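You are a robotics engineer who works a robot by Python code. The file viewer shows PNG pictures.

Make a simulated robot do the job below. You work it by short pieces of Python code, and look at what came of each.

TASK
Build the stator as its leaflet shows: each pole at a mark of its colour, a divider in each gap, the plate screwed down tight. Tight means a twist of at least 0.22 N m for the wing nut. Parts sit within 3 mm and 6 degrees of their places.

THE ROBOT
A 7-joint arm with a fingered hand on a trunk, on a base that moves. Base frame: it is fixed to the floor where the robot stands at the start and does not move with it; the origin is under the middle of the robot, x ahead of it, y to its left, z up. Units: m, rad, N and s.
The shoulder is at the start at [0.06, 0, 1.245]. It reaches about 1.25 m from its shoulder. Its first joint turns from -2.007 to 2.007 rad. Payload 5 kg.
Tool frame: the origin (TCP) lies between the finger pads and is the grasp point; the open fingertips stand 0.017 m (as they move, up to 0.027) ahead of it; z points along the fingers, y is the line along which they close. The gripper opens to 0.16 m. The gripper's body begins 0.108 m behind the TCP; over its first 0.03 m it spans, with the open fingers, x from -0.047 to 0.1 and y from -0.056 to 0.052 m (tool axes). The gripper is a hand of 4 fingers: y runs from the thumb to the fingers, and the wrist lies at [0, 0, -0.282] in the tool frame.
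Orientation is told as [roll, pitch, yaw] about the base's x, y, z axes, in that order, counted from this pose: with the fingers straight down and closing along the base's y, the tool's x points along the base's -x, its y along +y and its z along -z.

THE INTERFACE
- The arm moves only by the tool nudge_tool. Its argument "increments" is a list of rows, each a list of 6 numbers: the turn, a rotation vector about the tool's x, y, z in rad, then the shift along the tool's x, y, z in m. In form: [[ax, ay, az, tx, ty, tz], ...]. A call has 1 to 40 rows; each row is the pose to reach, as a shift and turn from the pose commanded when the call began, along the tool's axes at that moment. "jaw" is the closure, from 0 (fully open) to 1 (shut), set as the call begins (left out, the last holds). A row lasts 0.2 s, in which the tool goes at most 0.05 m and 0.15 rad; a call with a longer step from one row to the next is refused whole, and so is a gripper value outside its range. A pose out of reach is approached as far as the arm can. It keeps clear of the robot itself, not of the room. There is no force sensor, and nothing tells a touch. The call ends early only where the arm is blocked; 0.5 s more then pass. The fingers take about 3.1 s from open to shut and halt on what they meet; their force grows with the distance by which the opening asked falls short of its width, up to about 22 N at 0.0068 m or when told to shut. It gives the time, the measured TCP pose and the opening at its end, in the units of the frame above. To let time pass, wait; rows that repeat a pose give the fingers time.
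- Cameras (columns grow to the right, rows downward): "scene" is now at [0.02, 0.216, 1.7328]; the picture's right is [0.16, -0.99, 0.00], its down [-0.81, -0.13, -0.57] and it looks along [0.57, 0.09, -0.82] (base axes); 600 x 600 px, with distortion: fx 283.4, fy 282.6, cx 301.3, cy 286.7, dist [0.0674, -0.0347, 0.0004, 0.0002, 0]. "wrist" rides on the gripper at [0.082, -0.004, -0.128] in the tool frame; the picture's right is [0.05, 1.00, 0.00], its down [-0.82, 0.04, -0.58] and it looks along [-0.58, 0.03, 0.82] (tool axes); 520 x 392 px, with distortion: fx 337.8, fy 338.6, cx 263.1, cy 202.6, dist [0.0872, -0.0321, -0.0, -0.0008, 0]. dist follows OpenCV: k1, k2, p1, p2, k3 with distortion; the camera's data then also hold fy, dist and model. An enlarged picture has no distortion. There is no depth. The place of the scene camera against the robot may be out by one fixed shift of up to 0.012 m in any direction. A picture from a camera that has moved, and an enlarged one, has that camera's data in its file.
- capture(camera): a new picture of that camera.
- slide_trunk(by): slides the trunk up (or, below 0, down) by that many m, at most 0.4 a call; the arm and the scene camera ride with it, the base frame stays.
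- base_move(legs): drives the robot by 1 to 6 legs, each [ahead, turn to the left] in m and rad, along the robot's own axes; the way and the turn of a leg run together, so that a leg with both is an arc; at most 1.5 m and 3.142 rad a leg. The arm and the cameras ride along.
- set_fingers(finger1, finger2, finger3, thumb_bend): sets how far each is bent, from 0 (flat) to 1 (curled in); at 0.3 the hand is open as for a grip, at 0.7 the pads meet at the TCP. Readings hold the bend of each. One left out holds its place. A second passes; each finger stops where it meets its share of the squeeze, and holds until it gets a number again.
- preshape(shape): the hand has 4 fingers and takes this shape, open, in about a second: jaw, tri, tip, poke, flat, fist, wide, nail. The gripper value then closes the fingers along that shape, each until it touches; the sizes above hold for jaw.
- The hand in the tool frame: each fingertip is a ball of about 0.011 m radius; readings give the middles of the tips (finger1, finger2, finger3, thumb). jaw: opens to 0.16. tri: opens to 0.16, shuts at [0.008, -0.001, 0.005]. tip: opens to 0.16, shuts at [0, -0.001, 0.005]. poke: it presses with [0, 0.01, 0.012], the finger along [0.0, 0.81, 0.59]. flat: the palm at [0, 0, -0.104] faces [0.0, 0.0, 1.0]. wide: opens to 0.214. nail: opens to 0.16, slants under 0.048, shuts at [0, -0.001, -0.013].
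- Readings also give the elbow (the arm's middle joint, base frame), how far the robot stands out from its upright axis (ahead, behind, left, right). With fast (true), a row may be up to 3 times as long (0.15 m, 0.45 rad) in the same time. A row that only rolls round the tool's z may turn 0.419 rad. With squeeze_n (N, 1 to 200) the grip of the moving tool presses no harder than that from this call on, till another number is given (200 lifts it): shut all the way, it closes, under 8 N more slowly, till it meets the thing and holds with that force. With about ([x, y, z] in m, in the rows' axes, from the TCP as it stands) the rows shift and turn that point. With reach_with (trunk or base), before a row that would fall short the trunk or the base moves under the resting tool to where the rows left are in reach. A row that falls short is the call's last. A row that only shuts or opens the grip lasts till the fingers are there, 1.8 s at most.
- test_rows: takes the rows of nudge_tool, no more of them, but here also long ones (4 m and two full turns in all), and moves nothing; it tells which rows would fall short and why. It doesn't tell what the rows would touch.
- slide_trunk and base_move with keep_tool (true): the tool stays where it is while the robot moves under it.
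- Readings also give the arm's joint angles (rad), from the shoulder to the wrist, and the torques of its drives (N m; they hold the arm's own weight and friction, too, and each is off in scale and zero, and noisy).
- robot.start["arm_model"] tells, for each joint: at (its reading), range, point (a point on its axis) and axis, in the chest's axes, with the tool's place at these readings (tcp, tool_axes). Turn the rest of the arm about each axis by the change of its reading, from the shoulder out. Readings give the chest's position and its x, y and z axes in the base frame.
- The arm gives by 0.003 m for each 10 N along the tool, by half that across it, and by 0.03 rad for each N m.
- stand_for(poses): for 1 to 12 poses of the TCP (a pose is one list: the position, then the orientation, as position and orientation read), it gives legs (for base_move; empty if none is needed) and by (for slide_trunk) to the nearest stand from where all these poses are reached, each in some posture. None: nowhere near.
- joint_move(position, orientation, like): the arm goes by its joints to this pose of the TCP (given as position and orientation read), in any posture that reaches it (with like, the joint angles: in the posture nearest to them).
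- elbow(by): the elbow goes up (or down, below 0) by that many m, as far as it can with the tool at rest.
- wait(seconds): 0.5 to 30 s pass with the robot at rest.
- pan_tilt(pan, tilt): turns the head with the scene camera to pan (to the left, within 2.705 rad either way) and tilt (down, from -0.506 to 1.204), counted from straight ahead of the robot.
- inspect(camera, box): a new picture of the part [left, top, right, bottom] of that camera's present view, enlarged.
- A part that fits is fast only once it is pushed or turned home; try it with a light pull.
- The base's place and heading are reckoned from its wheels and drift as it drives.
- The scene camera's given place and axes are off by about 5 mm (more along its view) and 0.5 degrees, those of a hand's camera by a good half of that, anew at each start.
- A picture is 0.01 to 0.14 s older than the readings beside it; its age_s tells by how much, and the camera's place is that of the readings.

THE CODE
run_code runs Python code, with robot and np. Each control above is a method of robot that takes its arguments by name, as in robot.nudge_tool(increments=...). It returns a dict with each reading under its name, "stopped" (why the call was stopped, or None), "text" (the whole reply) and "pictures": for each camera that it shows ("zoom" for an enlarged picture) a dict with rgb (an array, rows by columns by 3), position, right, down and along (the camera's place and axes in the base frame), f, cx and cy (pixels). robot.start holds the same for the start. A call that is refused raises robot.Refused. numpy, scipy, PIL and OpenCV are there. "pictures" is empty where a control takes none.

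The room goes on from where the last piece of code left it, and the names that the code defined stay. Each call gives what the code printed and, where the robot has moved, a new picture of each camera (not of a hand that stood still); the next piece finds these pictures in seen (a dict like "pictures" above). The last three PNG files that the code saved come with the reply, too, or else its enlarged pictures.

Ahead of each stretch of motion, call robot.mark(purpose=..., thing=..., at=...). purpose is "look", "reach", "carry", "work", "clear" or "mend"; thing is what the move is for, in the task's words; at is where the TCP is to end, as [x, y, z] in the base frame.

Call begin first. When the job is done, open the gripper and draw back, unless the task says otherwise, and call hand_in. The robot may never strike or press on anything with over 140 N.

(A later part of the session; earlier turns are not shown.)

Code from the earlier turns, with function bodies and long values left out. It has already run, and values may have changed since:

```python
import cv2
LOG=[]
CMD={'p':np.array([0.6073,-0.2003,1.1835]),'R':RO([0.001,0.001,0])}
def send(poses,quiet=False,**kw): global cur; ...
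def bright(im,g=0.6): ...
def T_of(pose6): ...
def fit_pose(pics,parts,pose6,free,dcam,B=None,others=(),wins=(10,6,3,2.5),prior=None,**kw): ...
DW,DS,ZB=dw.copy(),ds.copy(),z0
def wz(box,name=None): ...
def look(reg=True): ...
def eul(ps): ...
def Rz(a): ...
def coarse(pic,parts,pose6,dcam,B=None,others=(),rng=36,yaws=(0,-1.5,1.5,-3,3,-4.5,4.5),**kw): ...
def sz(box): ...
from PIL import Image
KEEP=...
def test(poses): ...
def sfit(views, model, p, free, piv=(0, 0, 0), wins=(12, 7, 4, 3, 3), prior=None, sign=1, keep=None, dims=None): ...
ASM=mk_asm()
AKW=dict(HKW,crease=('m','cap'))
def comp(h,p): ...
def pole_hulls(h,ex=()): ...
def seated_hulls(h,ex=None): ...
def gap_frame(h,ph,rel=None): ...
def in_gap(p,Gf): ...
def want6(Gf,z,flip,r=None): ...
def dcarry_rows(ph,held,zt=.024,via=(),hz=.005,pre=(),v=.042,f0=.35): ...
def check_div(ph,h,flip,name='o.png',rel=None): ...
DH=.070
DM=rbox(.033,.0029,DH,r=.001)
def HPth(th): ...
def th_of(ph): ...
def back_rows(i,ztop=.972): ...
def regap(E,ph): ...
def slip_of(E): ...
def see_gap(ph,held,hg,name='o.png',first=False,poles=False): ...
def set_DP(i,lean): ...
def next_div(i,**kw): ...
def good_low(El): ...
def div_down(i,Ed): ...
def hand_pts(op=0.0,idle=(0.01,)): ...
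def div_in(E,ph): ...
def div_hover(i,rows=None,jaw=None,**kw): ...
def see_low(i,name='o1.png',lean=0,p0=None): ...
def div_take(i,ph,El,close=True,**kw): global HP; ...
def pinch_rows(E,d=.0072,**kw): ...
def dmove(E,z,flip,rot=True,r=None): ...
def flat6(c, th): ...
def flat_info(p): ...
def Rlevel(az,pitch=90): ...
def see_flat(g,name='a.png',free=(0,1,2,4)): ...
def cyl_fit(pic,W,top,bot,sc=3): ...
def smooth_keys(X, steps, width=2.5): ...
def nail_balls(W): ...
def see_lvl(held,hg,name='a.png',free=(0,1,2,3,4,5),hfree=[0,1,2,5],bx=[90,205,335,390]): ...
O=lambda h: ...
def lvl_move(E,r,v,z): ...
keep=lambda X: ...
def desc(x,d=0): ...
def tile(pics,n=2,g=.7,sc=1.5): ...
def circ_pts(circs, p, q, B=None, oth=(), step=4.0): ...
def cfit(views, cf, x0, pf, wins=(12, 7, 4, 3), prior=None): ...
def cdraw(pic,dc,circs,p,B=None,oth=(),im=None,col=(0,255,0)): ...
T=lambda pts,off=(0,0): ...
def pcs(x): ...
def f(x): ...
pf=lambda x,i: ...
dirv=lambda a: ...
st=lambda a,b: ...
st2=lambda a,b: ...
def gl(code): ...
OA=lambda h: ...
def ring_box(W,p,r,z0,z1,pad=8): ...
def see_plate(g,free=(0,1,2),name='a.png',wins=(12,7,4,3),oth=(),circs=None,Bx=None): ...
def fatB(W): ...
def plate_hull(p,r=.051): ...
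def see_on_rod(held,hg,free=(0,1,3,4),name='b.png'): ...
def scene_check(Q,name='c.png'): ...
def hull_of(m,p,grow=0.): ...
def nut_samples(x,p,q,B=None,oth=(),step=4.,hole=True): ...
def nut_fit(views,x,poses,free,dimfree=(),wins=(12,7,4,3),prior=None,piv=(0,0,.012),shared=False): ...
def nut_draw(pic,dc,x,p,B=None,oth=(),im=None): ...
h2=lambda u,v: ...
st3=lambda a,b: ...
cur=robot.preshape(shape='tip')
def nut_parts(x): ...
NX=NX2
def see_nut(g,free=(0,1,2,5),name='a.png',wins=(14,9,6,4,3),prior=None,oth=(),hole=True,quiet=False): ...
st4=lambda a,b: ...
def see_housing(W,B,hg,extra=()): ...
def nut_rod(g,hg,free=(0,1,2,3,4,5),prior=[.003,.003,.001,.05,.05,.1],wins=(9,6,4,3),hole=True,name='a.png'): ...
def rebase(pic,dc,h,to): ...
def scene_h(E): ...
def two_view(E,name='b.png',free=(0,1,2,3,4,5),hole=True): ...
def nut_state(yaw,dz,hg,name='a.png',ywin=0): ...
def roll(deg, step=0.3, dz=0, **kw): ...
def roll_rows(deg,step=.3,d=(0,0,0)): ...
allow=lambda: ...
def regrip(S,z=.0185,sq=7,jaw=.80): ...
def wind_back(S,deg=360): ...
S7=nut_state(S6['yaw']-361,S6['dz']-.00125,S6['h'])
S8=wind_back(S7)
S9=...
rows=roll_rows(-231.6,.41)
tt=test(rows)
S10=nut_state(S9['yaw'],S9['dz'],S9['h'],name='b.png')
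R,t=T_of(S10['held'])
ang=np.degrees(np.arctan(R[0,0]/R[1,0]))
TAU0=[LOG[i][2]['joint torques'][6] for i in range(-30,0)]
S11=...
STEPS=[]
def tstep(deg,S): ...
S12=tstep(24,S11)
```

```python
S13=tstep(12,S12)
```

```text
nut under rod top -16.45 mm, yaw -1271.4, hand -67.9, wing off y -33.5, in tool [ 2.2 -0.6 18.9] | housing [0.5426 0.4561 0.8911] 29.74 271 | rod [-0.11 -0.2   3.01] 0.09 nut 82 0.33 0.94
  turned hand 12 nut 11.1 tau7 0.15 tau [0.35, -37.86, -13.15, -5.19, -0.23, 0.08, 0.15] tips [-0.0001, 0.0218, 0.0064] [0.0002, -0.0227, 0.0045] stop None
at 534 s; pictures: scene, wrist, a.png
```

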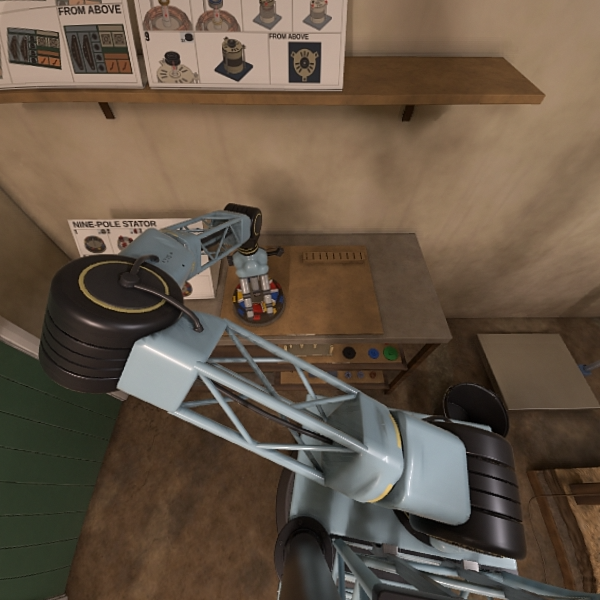

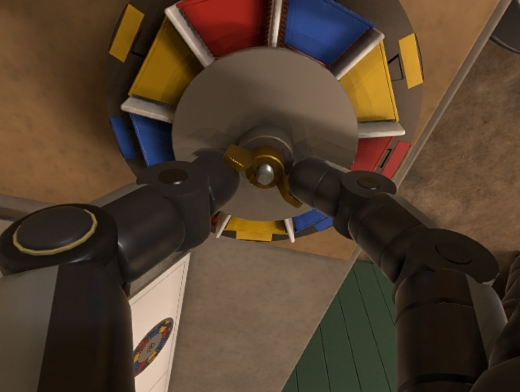

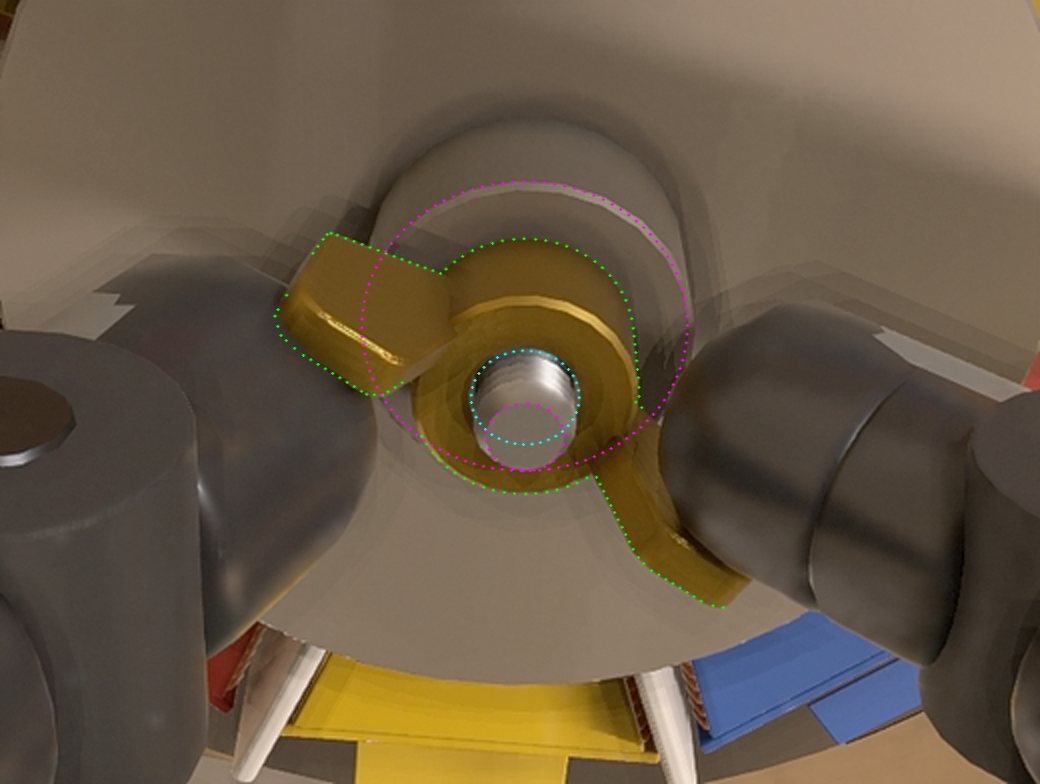

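```python
S=S13
for k in range(5):
    S=tstep(12,S)
    if S['lag']>-31.5 or S['tau']>.3 or cur['stopped']: break
S14=S
```

```text
nut under rod top -16.50 mm, yaw -1282.7, hand -80.1, wing off y -32.7, in tool [ 2.2 -0.4 18.7] | housing [0.5421 0.4564 0.8911] 29.36 209 | rod [ 0.04 -0.21  3.01] 0.15 nut 87 0.35 0.91
  turned hand 12 nut 11.3 tau7 0.24 tau [0.56, -37.19, -13.85, -6.77, 0.04, 0.02, 0.24] tips [-0.0001, 0.0218, 0.0064] [0.0002, -0.0227, 0.0045] stop None
nut under rod top -16.62 mm, yaw -1293.8, hand -92.1, wing off y -31.7, in tool [ 2.3 -0.6 19.2] | housing [0.5431 0.4559 0.8912] 29.58 241 | rod [ 0.12 -0.18  3.01] 0.18 nut 83 0.42 0.92
  turned hand 12 nut 11.1 tau7 0.16 tau [-0.16, -38.78, -12.86, -6.11, 0.13, 0.34, 0.16] tips [-0.0003, 0.0212, 0.0074] [0.0002, -0.0227, 0.0045] stop None
nut under rod top -16.53 mm, yaw -1304.5, hand -103.6, wing off y -30.9, in tool [ 2.1 -0.6 18.8] | housing [0.5428 0.4566 0.8917] 29.78 271 | rod [-0.17 -0.18  3.01] 0.13 nut 73 0.3 0.85
  turned hand 12 nut 10.7 tau7 0.28 tau [0.58, -36.44, -14.06, -5.2, -0.27, -0.15, 0.28] tips [0.0001, 0.0202, 0.0061] [0.0002, -0.0227, 0.0045] stop None
at 536 s; pictures: scene, wrist, a.png
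```

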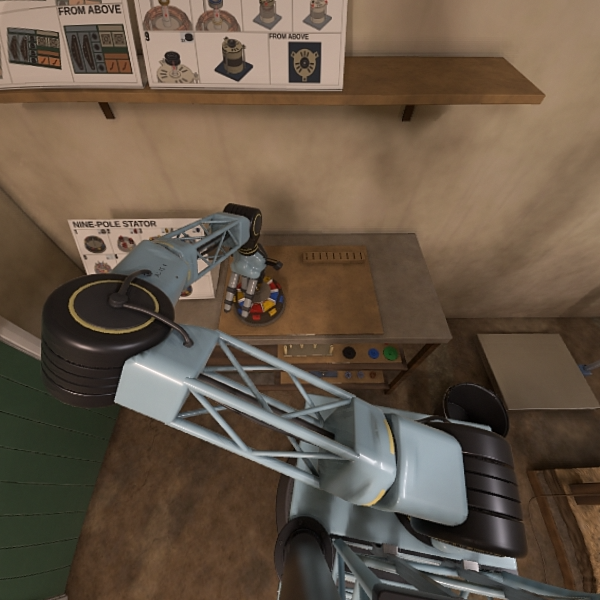

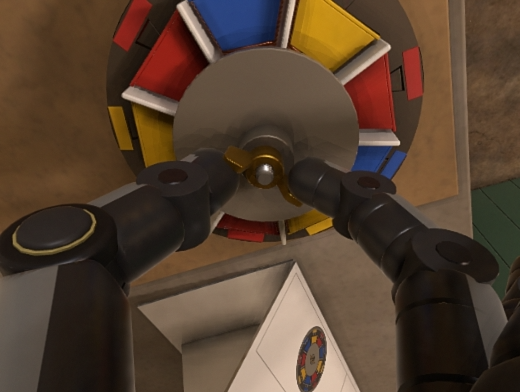

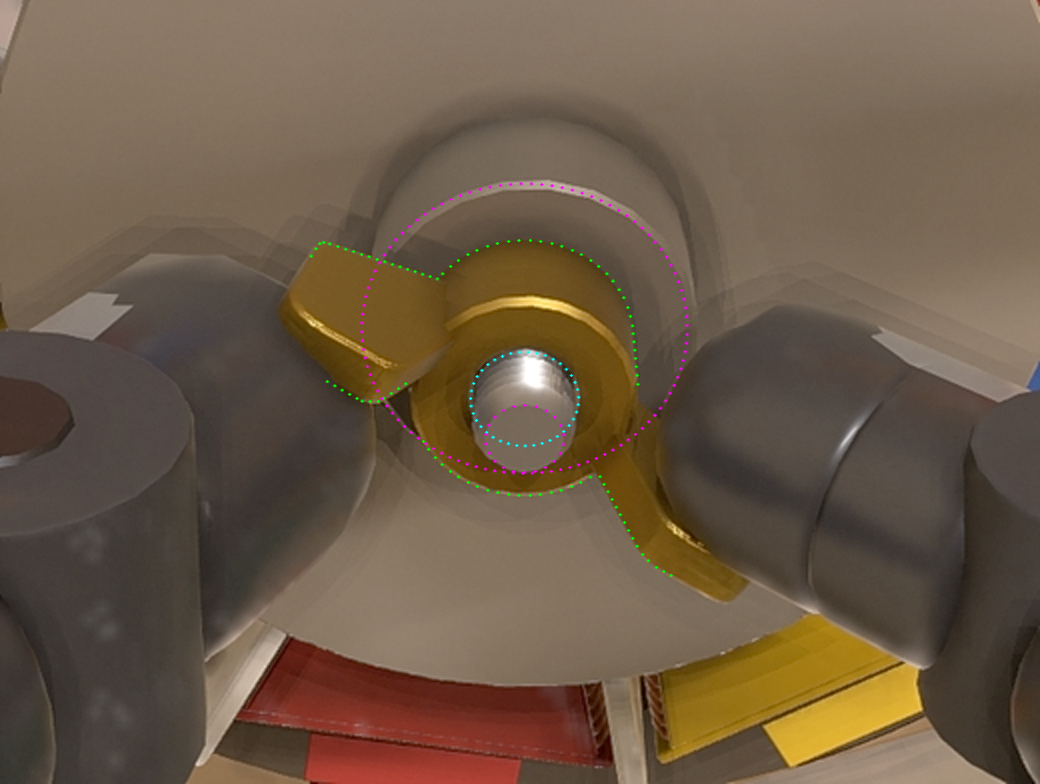

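```python
rr=[robot.test_rows(increments=[[0,0,0,0,0,0]]) for _ in range(4)];print(rr[0]['text'][:700]);print([r.get('joint torques') for r in rr])
def tau_avg(n=8):
    global cur
    v=[]
    for _ in range(n): cur=robot.wait(seconds=.5);v.append(cur['joint torques'][6])
    print('tau7',v,'mean %.3f +- %.3f'%(np.mean(v),np.std(v)/np.sqrt(n-1)));return np.mean(v)
print([(r['time_s'],r['joint torques'][6],r['joint angles'][6]) for p,R,r in LOG[-32:]])
```

```text
every row is in reach
fingertips at the last pose, as now bent (base frame): [[0.412, 0.46, 0.967], [0.521, 0.463, 0.946], [0.427, 0.518, 0.967], [0.563, 0.452, 0.948]]
[None, None, None, None]
[(465.7, 0.08, -1.799), (469.7, 0.05, -1.792), (471.5, 0.06, -1.792), (472.8, 0.12, -1.798), (476.3, 0.22, -2.679), (477.3, 0.06, -2.681), (478.1, 0.16, -2.681), (479.0, 0.12, -2.684), (479.9, 0.18, -2.684), (480.7, 0.0, -2.688), (481.6, 0.09, -2.69), (482.3, 0.03, -2.688), (485.0, 0.14, 0.195), (487.5, 0.06, 2.875), (494.4, 0.15, -3.016), (495.0, 0.22, -3.018), (496.4, 0.16, -3.016), (501.0, 0.17, 2.871), (506.9, 0.12, -3.009), (507.4, 0.21, -3.005), (508.8, 0.15, -3.005), (513.4, 0.03, 2.894), (519.1, 0.18, -3.021), (520.5, 0.07, -3.016), (525.0, 0.07, 2.869), (529.5, 0.19, -1.047), (531.3, 0.05, -1.04), (532.5, 0.15, -0.651), (533.5, 0.15, -0.463), (534.4, 0.24, -0.26), (535.4, 0.16, -0.059), (536.4, 0.28, 0.138)]
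at 536 s; pictures: scene, wrist
```

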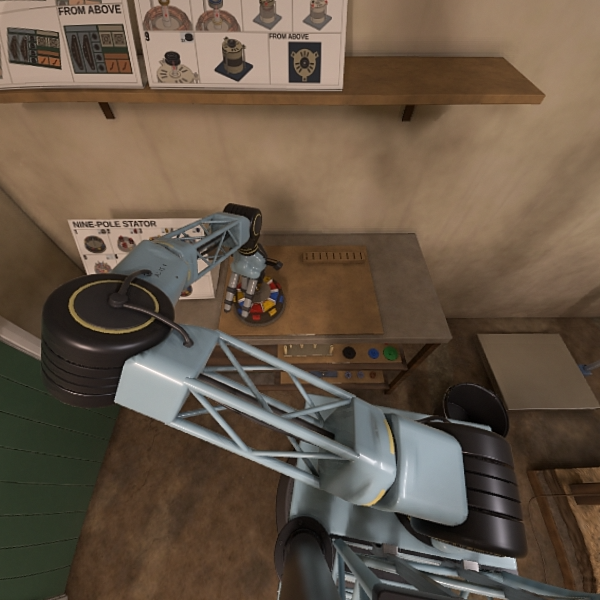

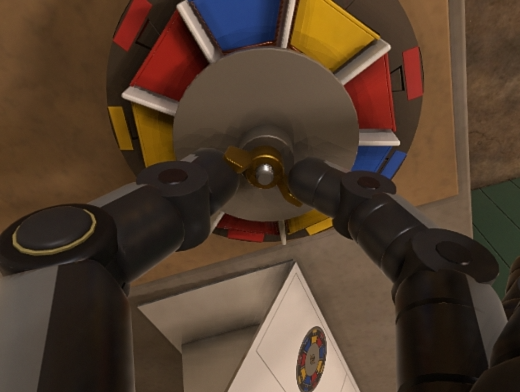

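```python
S15=tstep(20,S14);t15=tau_avg(3)
```

```text
nut under rod top -16.61 mm, yaw -1322.8, hand -123.5, wing off y -29.2, in tool [ 2.3 -0.7 19. ] | housing [0.5413 0.4552 0.8912] 29.34 269 | rod [-0.14  0.05  3.  ] 0.18 nut 78 0.43 0.82
  turned hand 20 nut 18.3 tau7 0.51 tau [0.05, -38.02, -14.75, -6.11, 0.57, -0.23, 0.51] tips [0.0, 0.0212, 0.0067] [-0.0003, -0.0234, 0.0044] stop None
tau7 [0.53, 0.41, 0.44] mean 0.460 +- 0.036
at 539 s; pictures: scene, wrist, a.png
```

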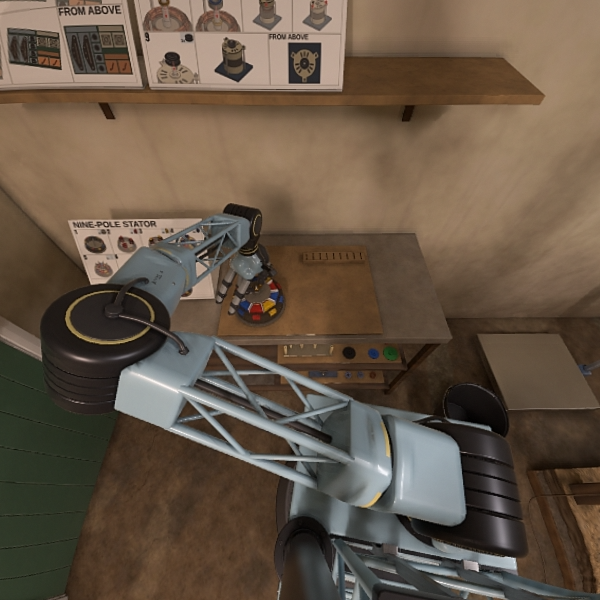

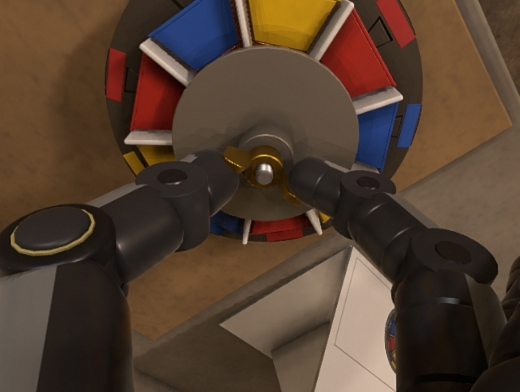

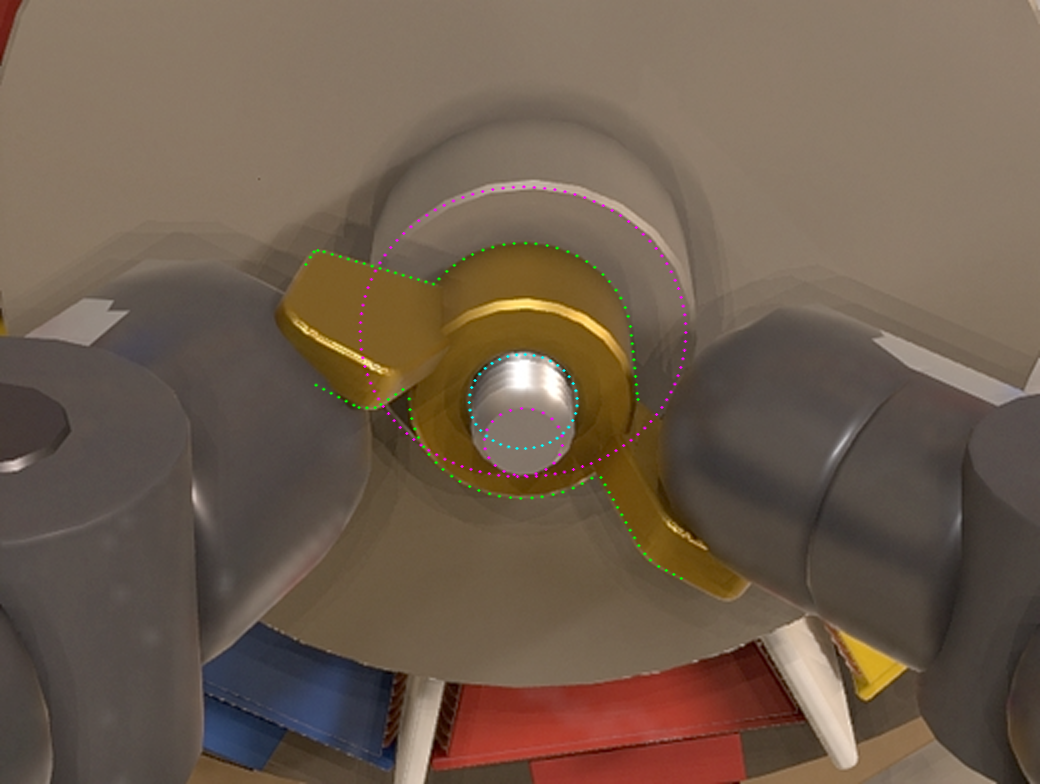

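```python
S16=tstep(12,S15);t16=tau_avg(3);h,i1=scene_h(S16);print(np.round(h[:3],4),eul(h),i1)
```

```text
nut under rod top -16.60 mm, yaw -1334.2, hand -135.5, wing off y -28.7, in tool [ 2.4 -0.8 19.1] | housing [0.5407 0.4567 0.8911] 29.49 198 | rod [-0.19  0.13  3.01] 0.15 nut 79 0.41 0.87
  turned hand 12 nut 11.4 tau7 0.6 tau [-1.86, -39.69, -14.46, -7.41, 1.59, -0.31, 0.6] tips [-0.0001, 0.0212, 0.0056] [-0.0009, -0.0237, 0.0051] stop None
tau7 [0.53, 0.67, 0.77] mean 0.657 +- 0.070
[0.5418 0.4597 0.8905] [ 0.    0.   29.78] {'n': 176, 'med': 0.13, 'inl': 1.0, 'sd': array([0.31, 0.12, 0.53, 1.14])}
at 542 s; pictures: scene, wrist, a.png
```

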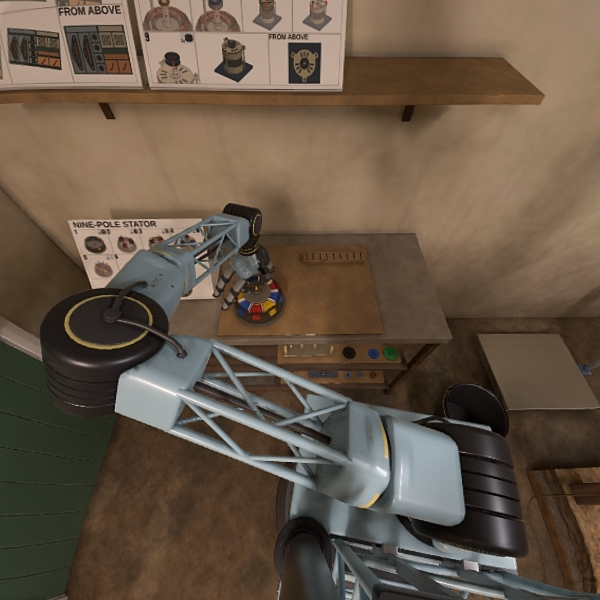

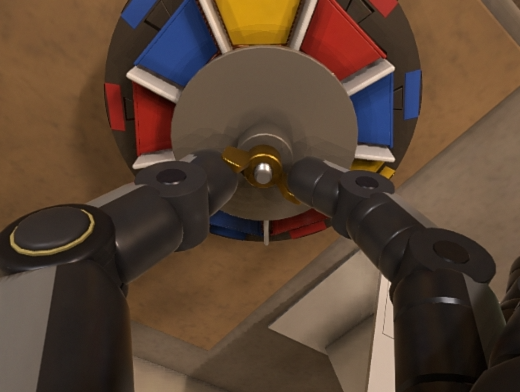

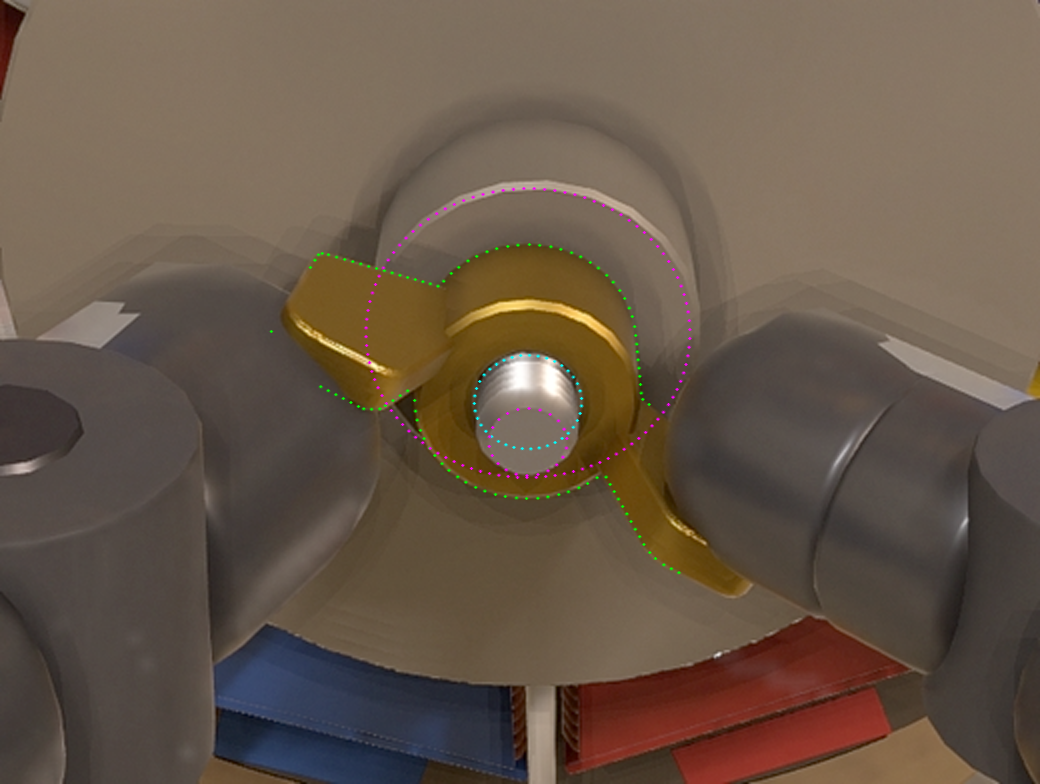

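```python
p0=CMD['p'].copy();Rc=CMD['R'].copy();pE=np.array([.515,.40,1.06])
K=[[*p0,0],[*(p0+[0,0,.001]),-13],[*(p0+[0,0,.04]),-15],[.533,.44,1.03,-15],[*pE,-15]]
st5=lambda a,b:max(np.linalg.norm(b[:3]-a[:3])/.014,abs(b[3]-a[3])/6.5)
rows=[(x[:3],Rc@Rz(np.radians(x[3]))) for x in smooth_keys(K,st5,1.6)];tt=test(rows);print(len(rows),tt);assert 'every row' in tt
robot.mark(purpose='clear',thing='wing nut',at=[float(v) for v in pE])
send(rows,jaw=0.0);print(cur['fingertips'])
W,B=look(False);zF=wz(ring_box(W,S16['h'],.092,-.03,.03,pad=4));KEEP['final']=dict(W=W,z=zF)
Image.fromarray(cv2.resize(bright(zF['rgb'],.7),None,fx=2.5,fy=2.5,interpolation=cv2.INTER_CUBIC)).save('a.png')
zS=sz([228,262,292,326]);Image.fromarray(cv2.resize(bright(zS['rgb'],.7),None,fx=1.6,fy=1.6,interpolation=cv2.INTER_CUBIC)).save('b.png')
```

```text
14 every row is in reach
t 544.8 stop None pos [0.5142, 0.3997, 1.0619] ori [-0.17 -0.17 58.61] open 0.1592 
 meas-cmd mm [-0.8 -0.3  1.9] rot deg [ 0.06 -0.24 -0.17] 
 tips [0.0003, 0.0899, 0.0057] [-0.0003, -0.093, 0.0033] q [-1.627, 1.025, -1.344, 1.946, -2.032, -1.19, 0.382] tau [0.69, -32.11, -14.05, -7.81, -0.23, -0.29, 0.22] elbow [0.0803, 0.431, 1.4952] chest z 1.2457
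[[0.0298, 0.1254, -0.0148], [0.0003, 0.0899, 0.0057], [-0.0301, 0.1262, -0.0147], [-0.0003, -0.093, 0.0033]]
at 545 s; pictures: scene, wrist, a.png, b.png
```

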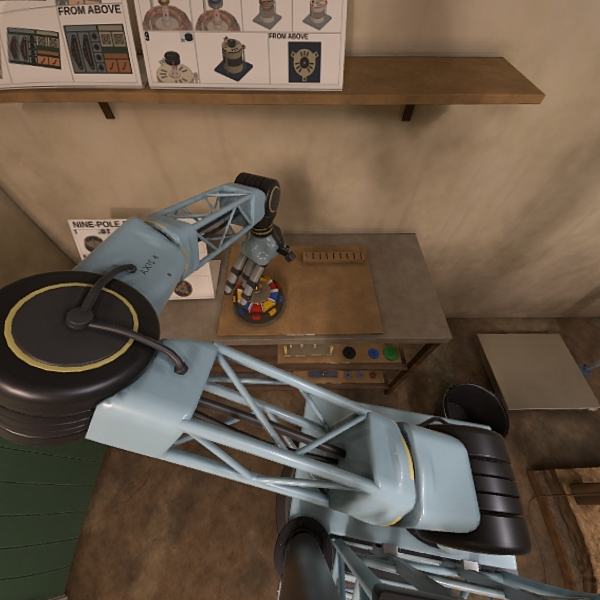

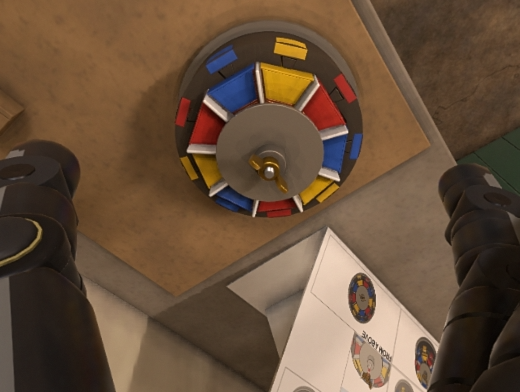

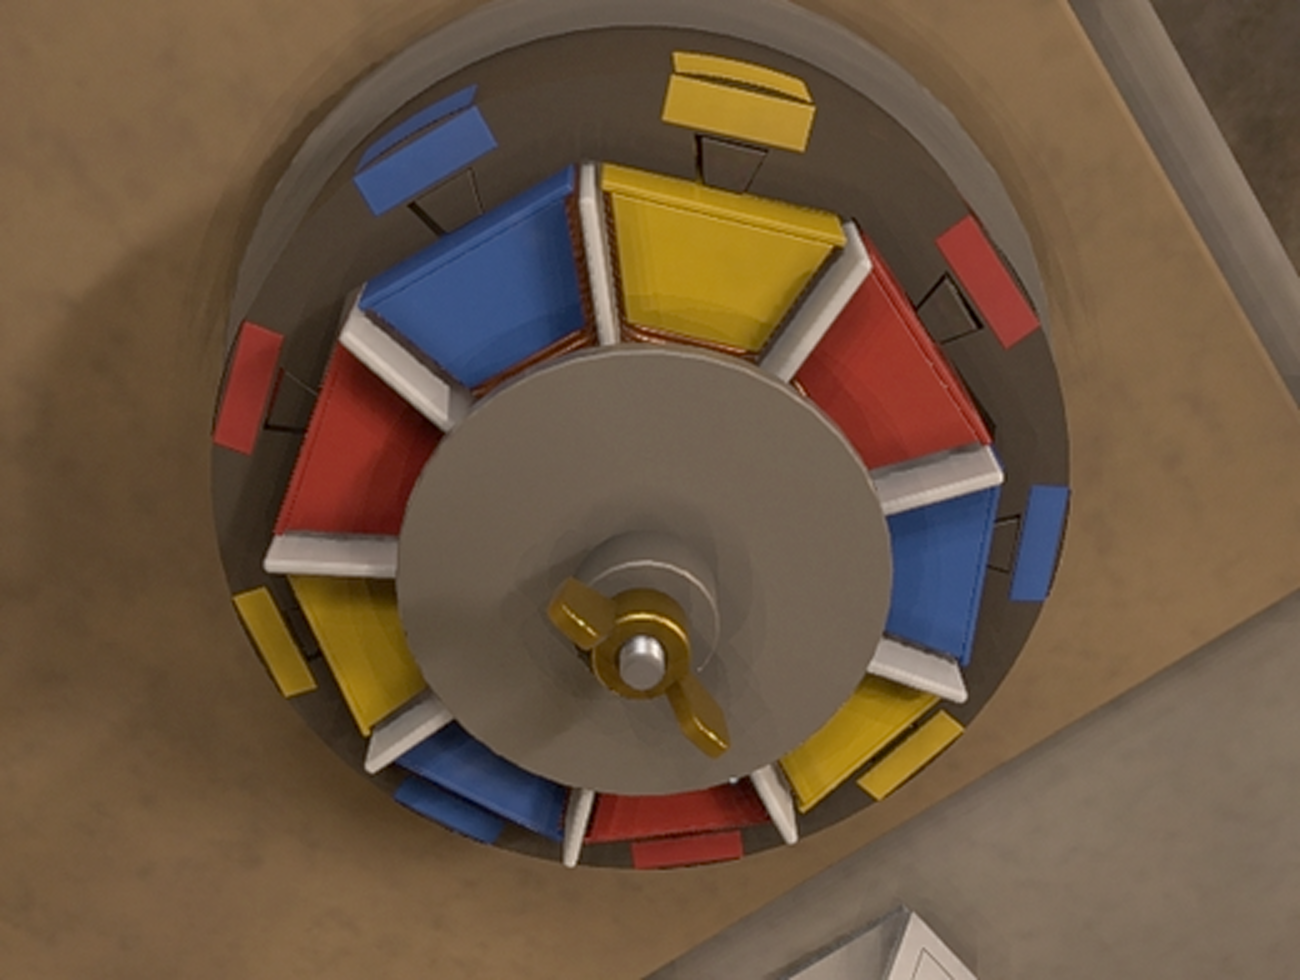

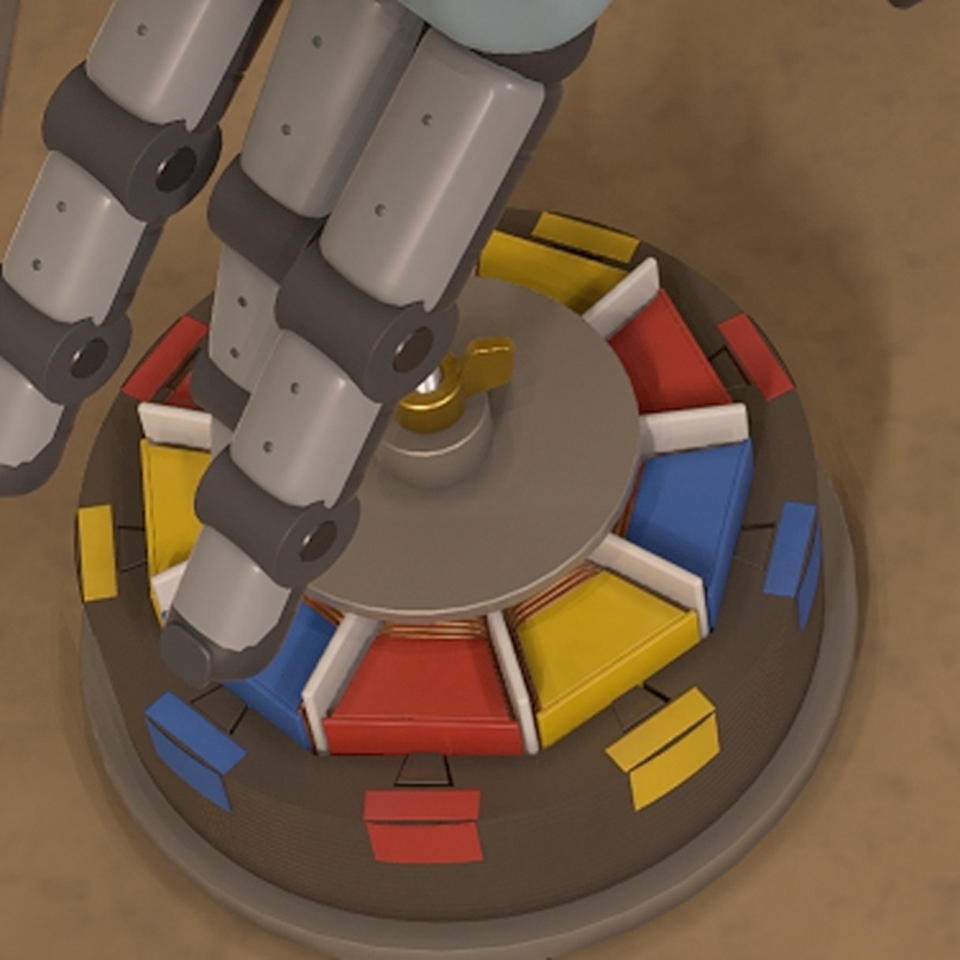

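```python
O_=lambda h:seated_hulls(h)+pole_hulls(h)+plate_hull(np.r_[h[:3]+[0,0,.022],0,0,0],.0495)
zq=[wz([170,25,280,108]),wz([260,25,370,108]),wz([170,100,290,220]),wz([255,100,375,220])]
g0=coarse(zF,ASM,S16['h'],DW,B,O_(S16['h']),rng=14,yaws=(0,-1,1),**AKW);hF,i1=fit_pose([zF]+zq,ASM,g0,[0,1,2,3,4,5],DW,B,O_(g0),wins=(7,4,2.5,2),**AKW);print('housing',np.round(hF[:3],4),eul(hF),i1['n'],i1['med'])
g=comp(hF,np.r_[0,0,.0412,0,0,np.radians(105.8-29.5)]);zn=wz(ring_box(W,g,.024,0,.022,pad=8));zn['hole']=False
(pn,),_,inf=nut_fit([(zn,DW,None,())],NX,[g],(0,1,5),wins=(9,6,4,3));Rw=T_of(hF)[0].T@T_of(pn)[0];print('nut angle to housing now %.1f, under load %.1f'%(np.degrees(np.arctan2(Rw[1,0],Rw[0,0])),(S16['yaw']-eul(S16['h'])[2])%180),'offset',np.round((pn[:3]-g[:3])*1000,1),inf['med'])
gp=comp(hF,np.r_[0,0,.022,0,0,0]);zp=wz(ring_box(W,gp,.05,0,.005));pf=lambda x,i=0:np.r_[gp[:3]+x[:3],x[3],x[4],0]
x,inf=cfit([(zp,DW,None,[hull_of(m,pn,.001) for m in nut_parts(NX)])],lambda x,i:[(.0483,.005,'all'),(.0137,.019,'near')],np.zeros(5),pf,wins=(6,4,3));print('plate offset mm',np.round(x[:3]*1000,1),'tilt deg',np.round(np.degrees(x[3:]),1),inf['med'])
kp=lambda X:X[:,2]>DH-.010
for ph_ in range(10,360,40):
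    Gf=gap_frame(hF,ph_);oth=pole_hulls(hF)+plate_hull(gp,.0495);g_=want6(Gf,-.0598,0)
    p,info=sfit([(z,DW,None,oth) for z in [zF]+zq],DM,g_,(0,1,5),piv=(0,0,DH),wins=(6,4,3,3),keep=kp,prior=[.003,.002,.03]);print(ph_,np.round(in_gap(p,Gf)[2],1),info['n'],info['med'])
Image.fromarray(nut_draw(zn,DW,NX,pn)).save('a.png')
```

```text
housing [0.5428 0.4562 0.8913] [ 0.03 -0.19 29.68] 477 0.15
nut angle to housing now 77.0, under load 76.3 offset [ 0.  -0.2  0. ] 0.14
plate offset mm [-0.4  0.3 -0.7] tilt deg [0.5 0.1] 0.27
10 [57.3 -0.5 10.2] 40 0.2
50 [56.2 -0.6 10.2] 59 0.07
90 [56.5 -0.3 10.2] 57 0.13
130 [56.4 -0.3 10.2] 49 0.09
170 [55.6 -0.  10.2] 56 0.12
210 [57.1 -0.3 10.2] 91 0.06
250 [57.  -0.1 10.2] 62 0.11
290 [56.6  0.4 10.2] 69 0.09
330 [57.7 -0.7 10.2] 58 0.07
at 545 s; pictures: a.png
```

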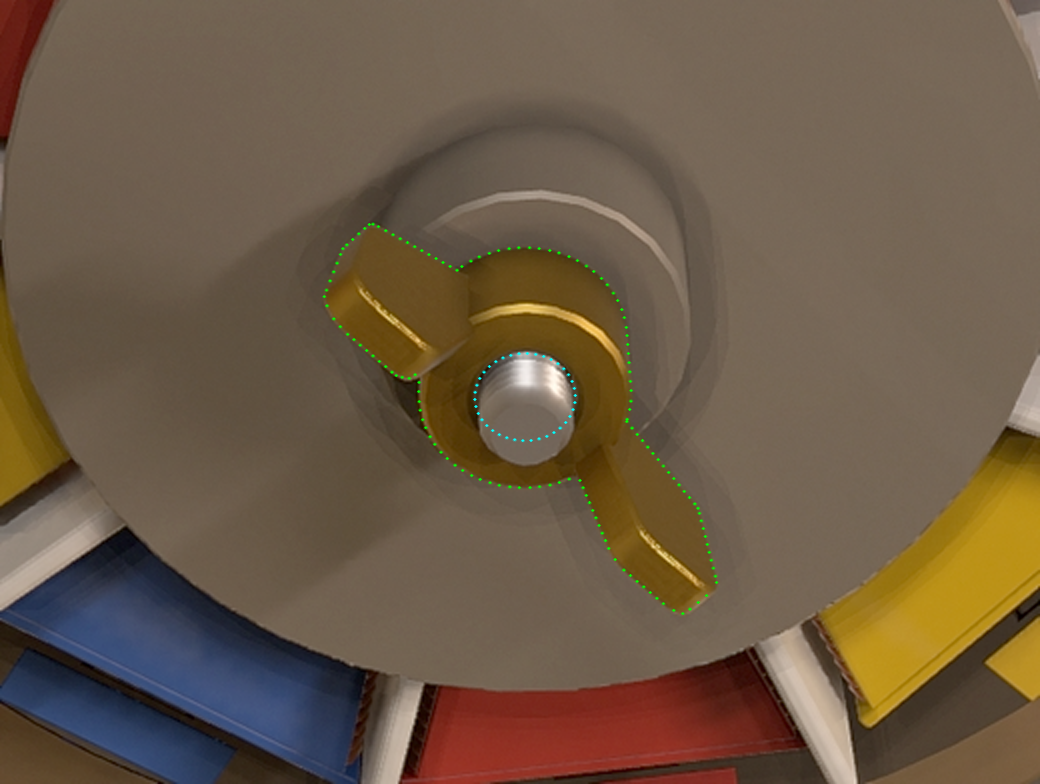

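Request:
hand_in()

```text
Handed in.
```

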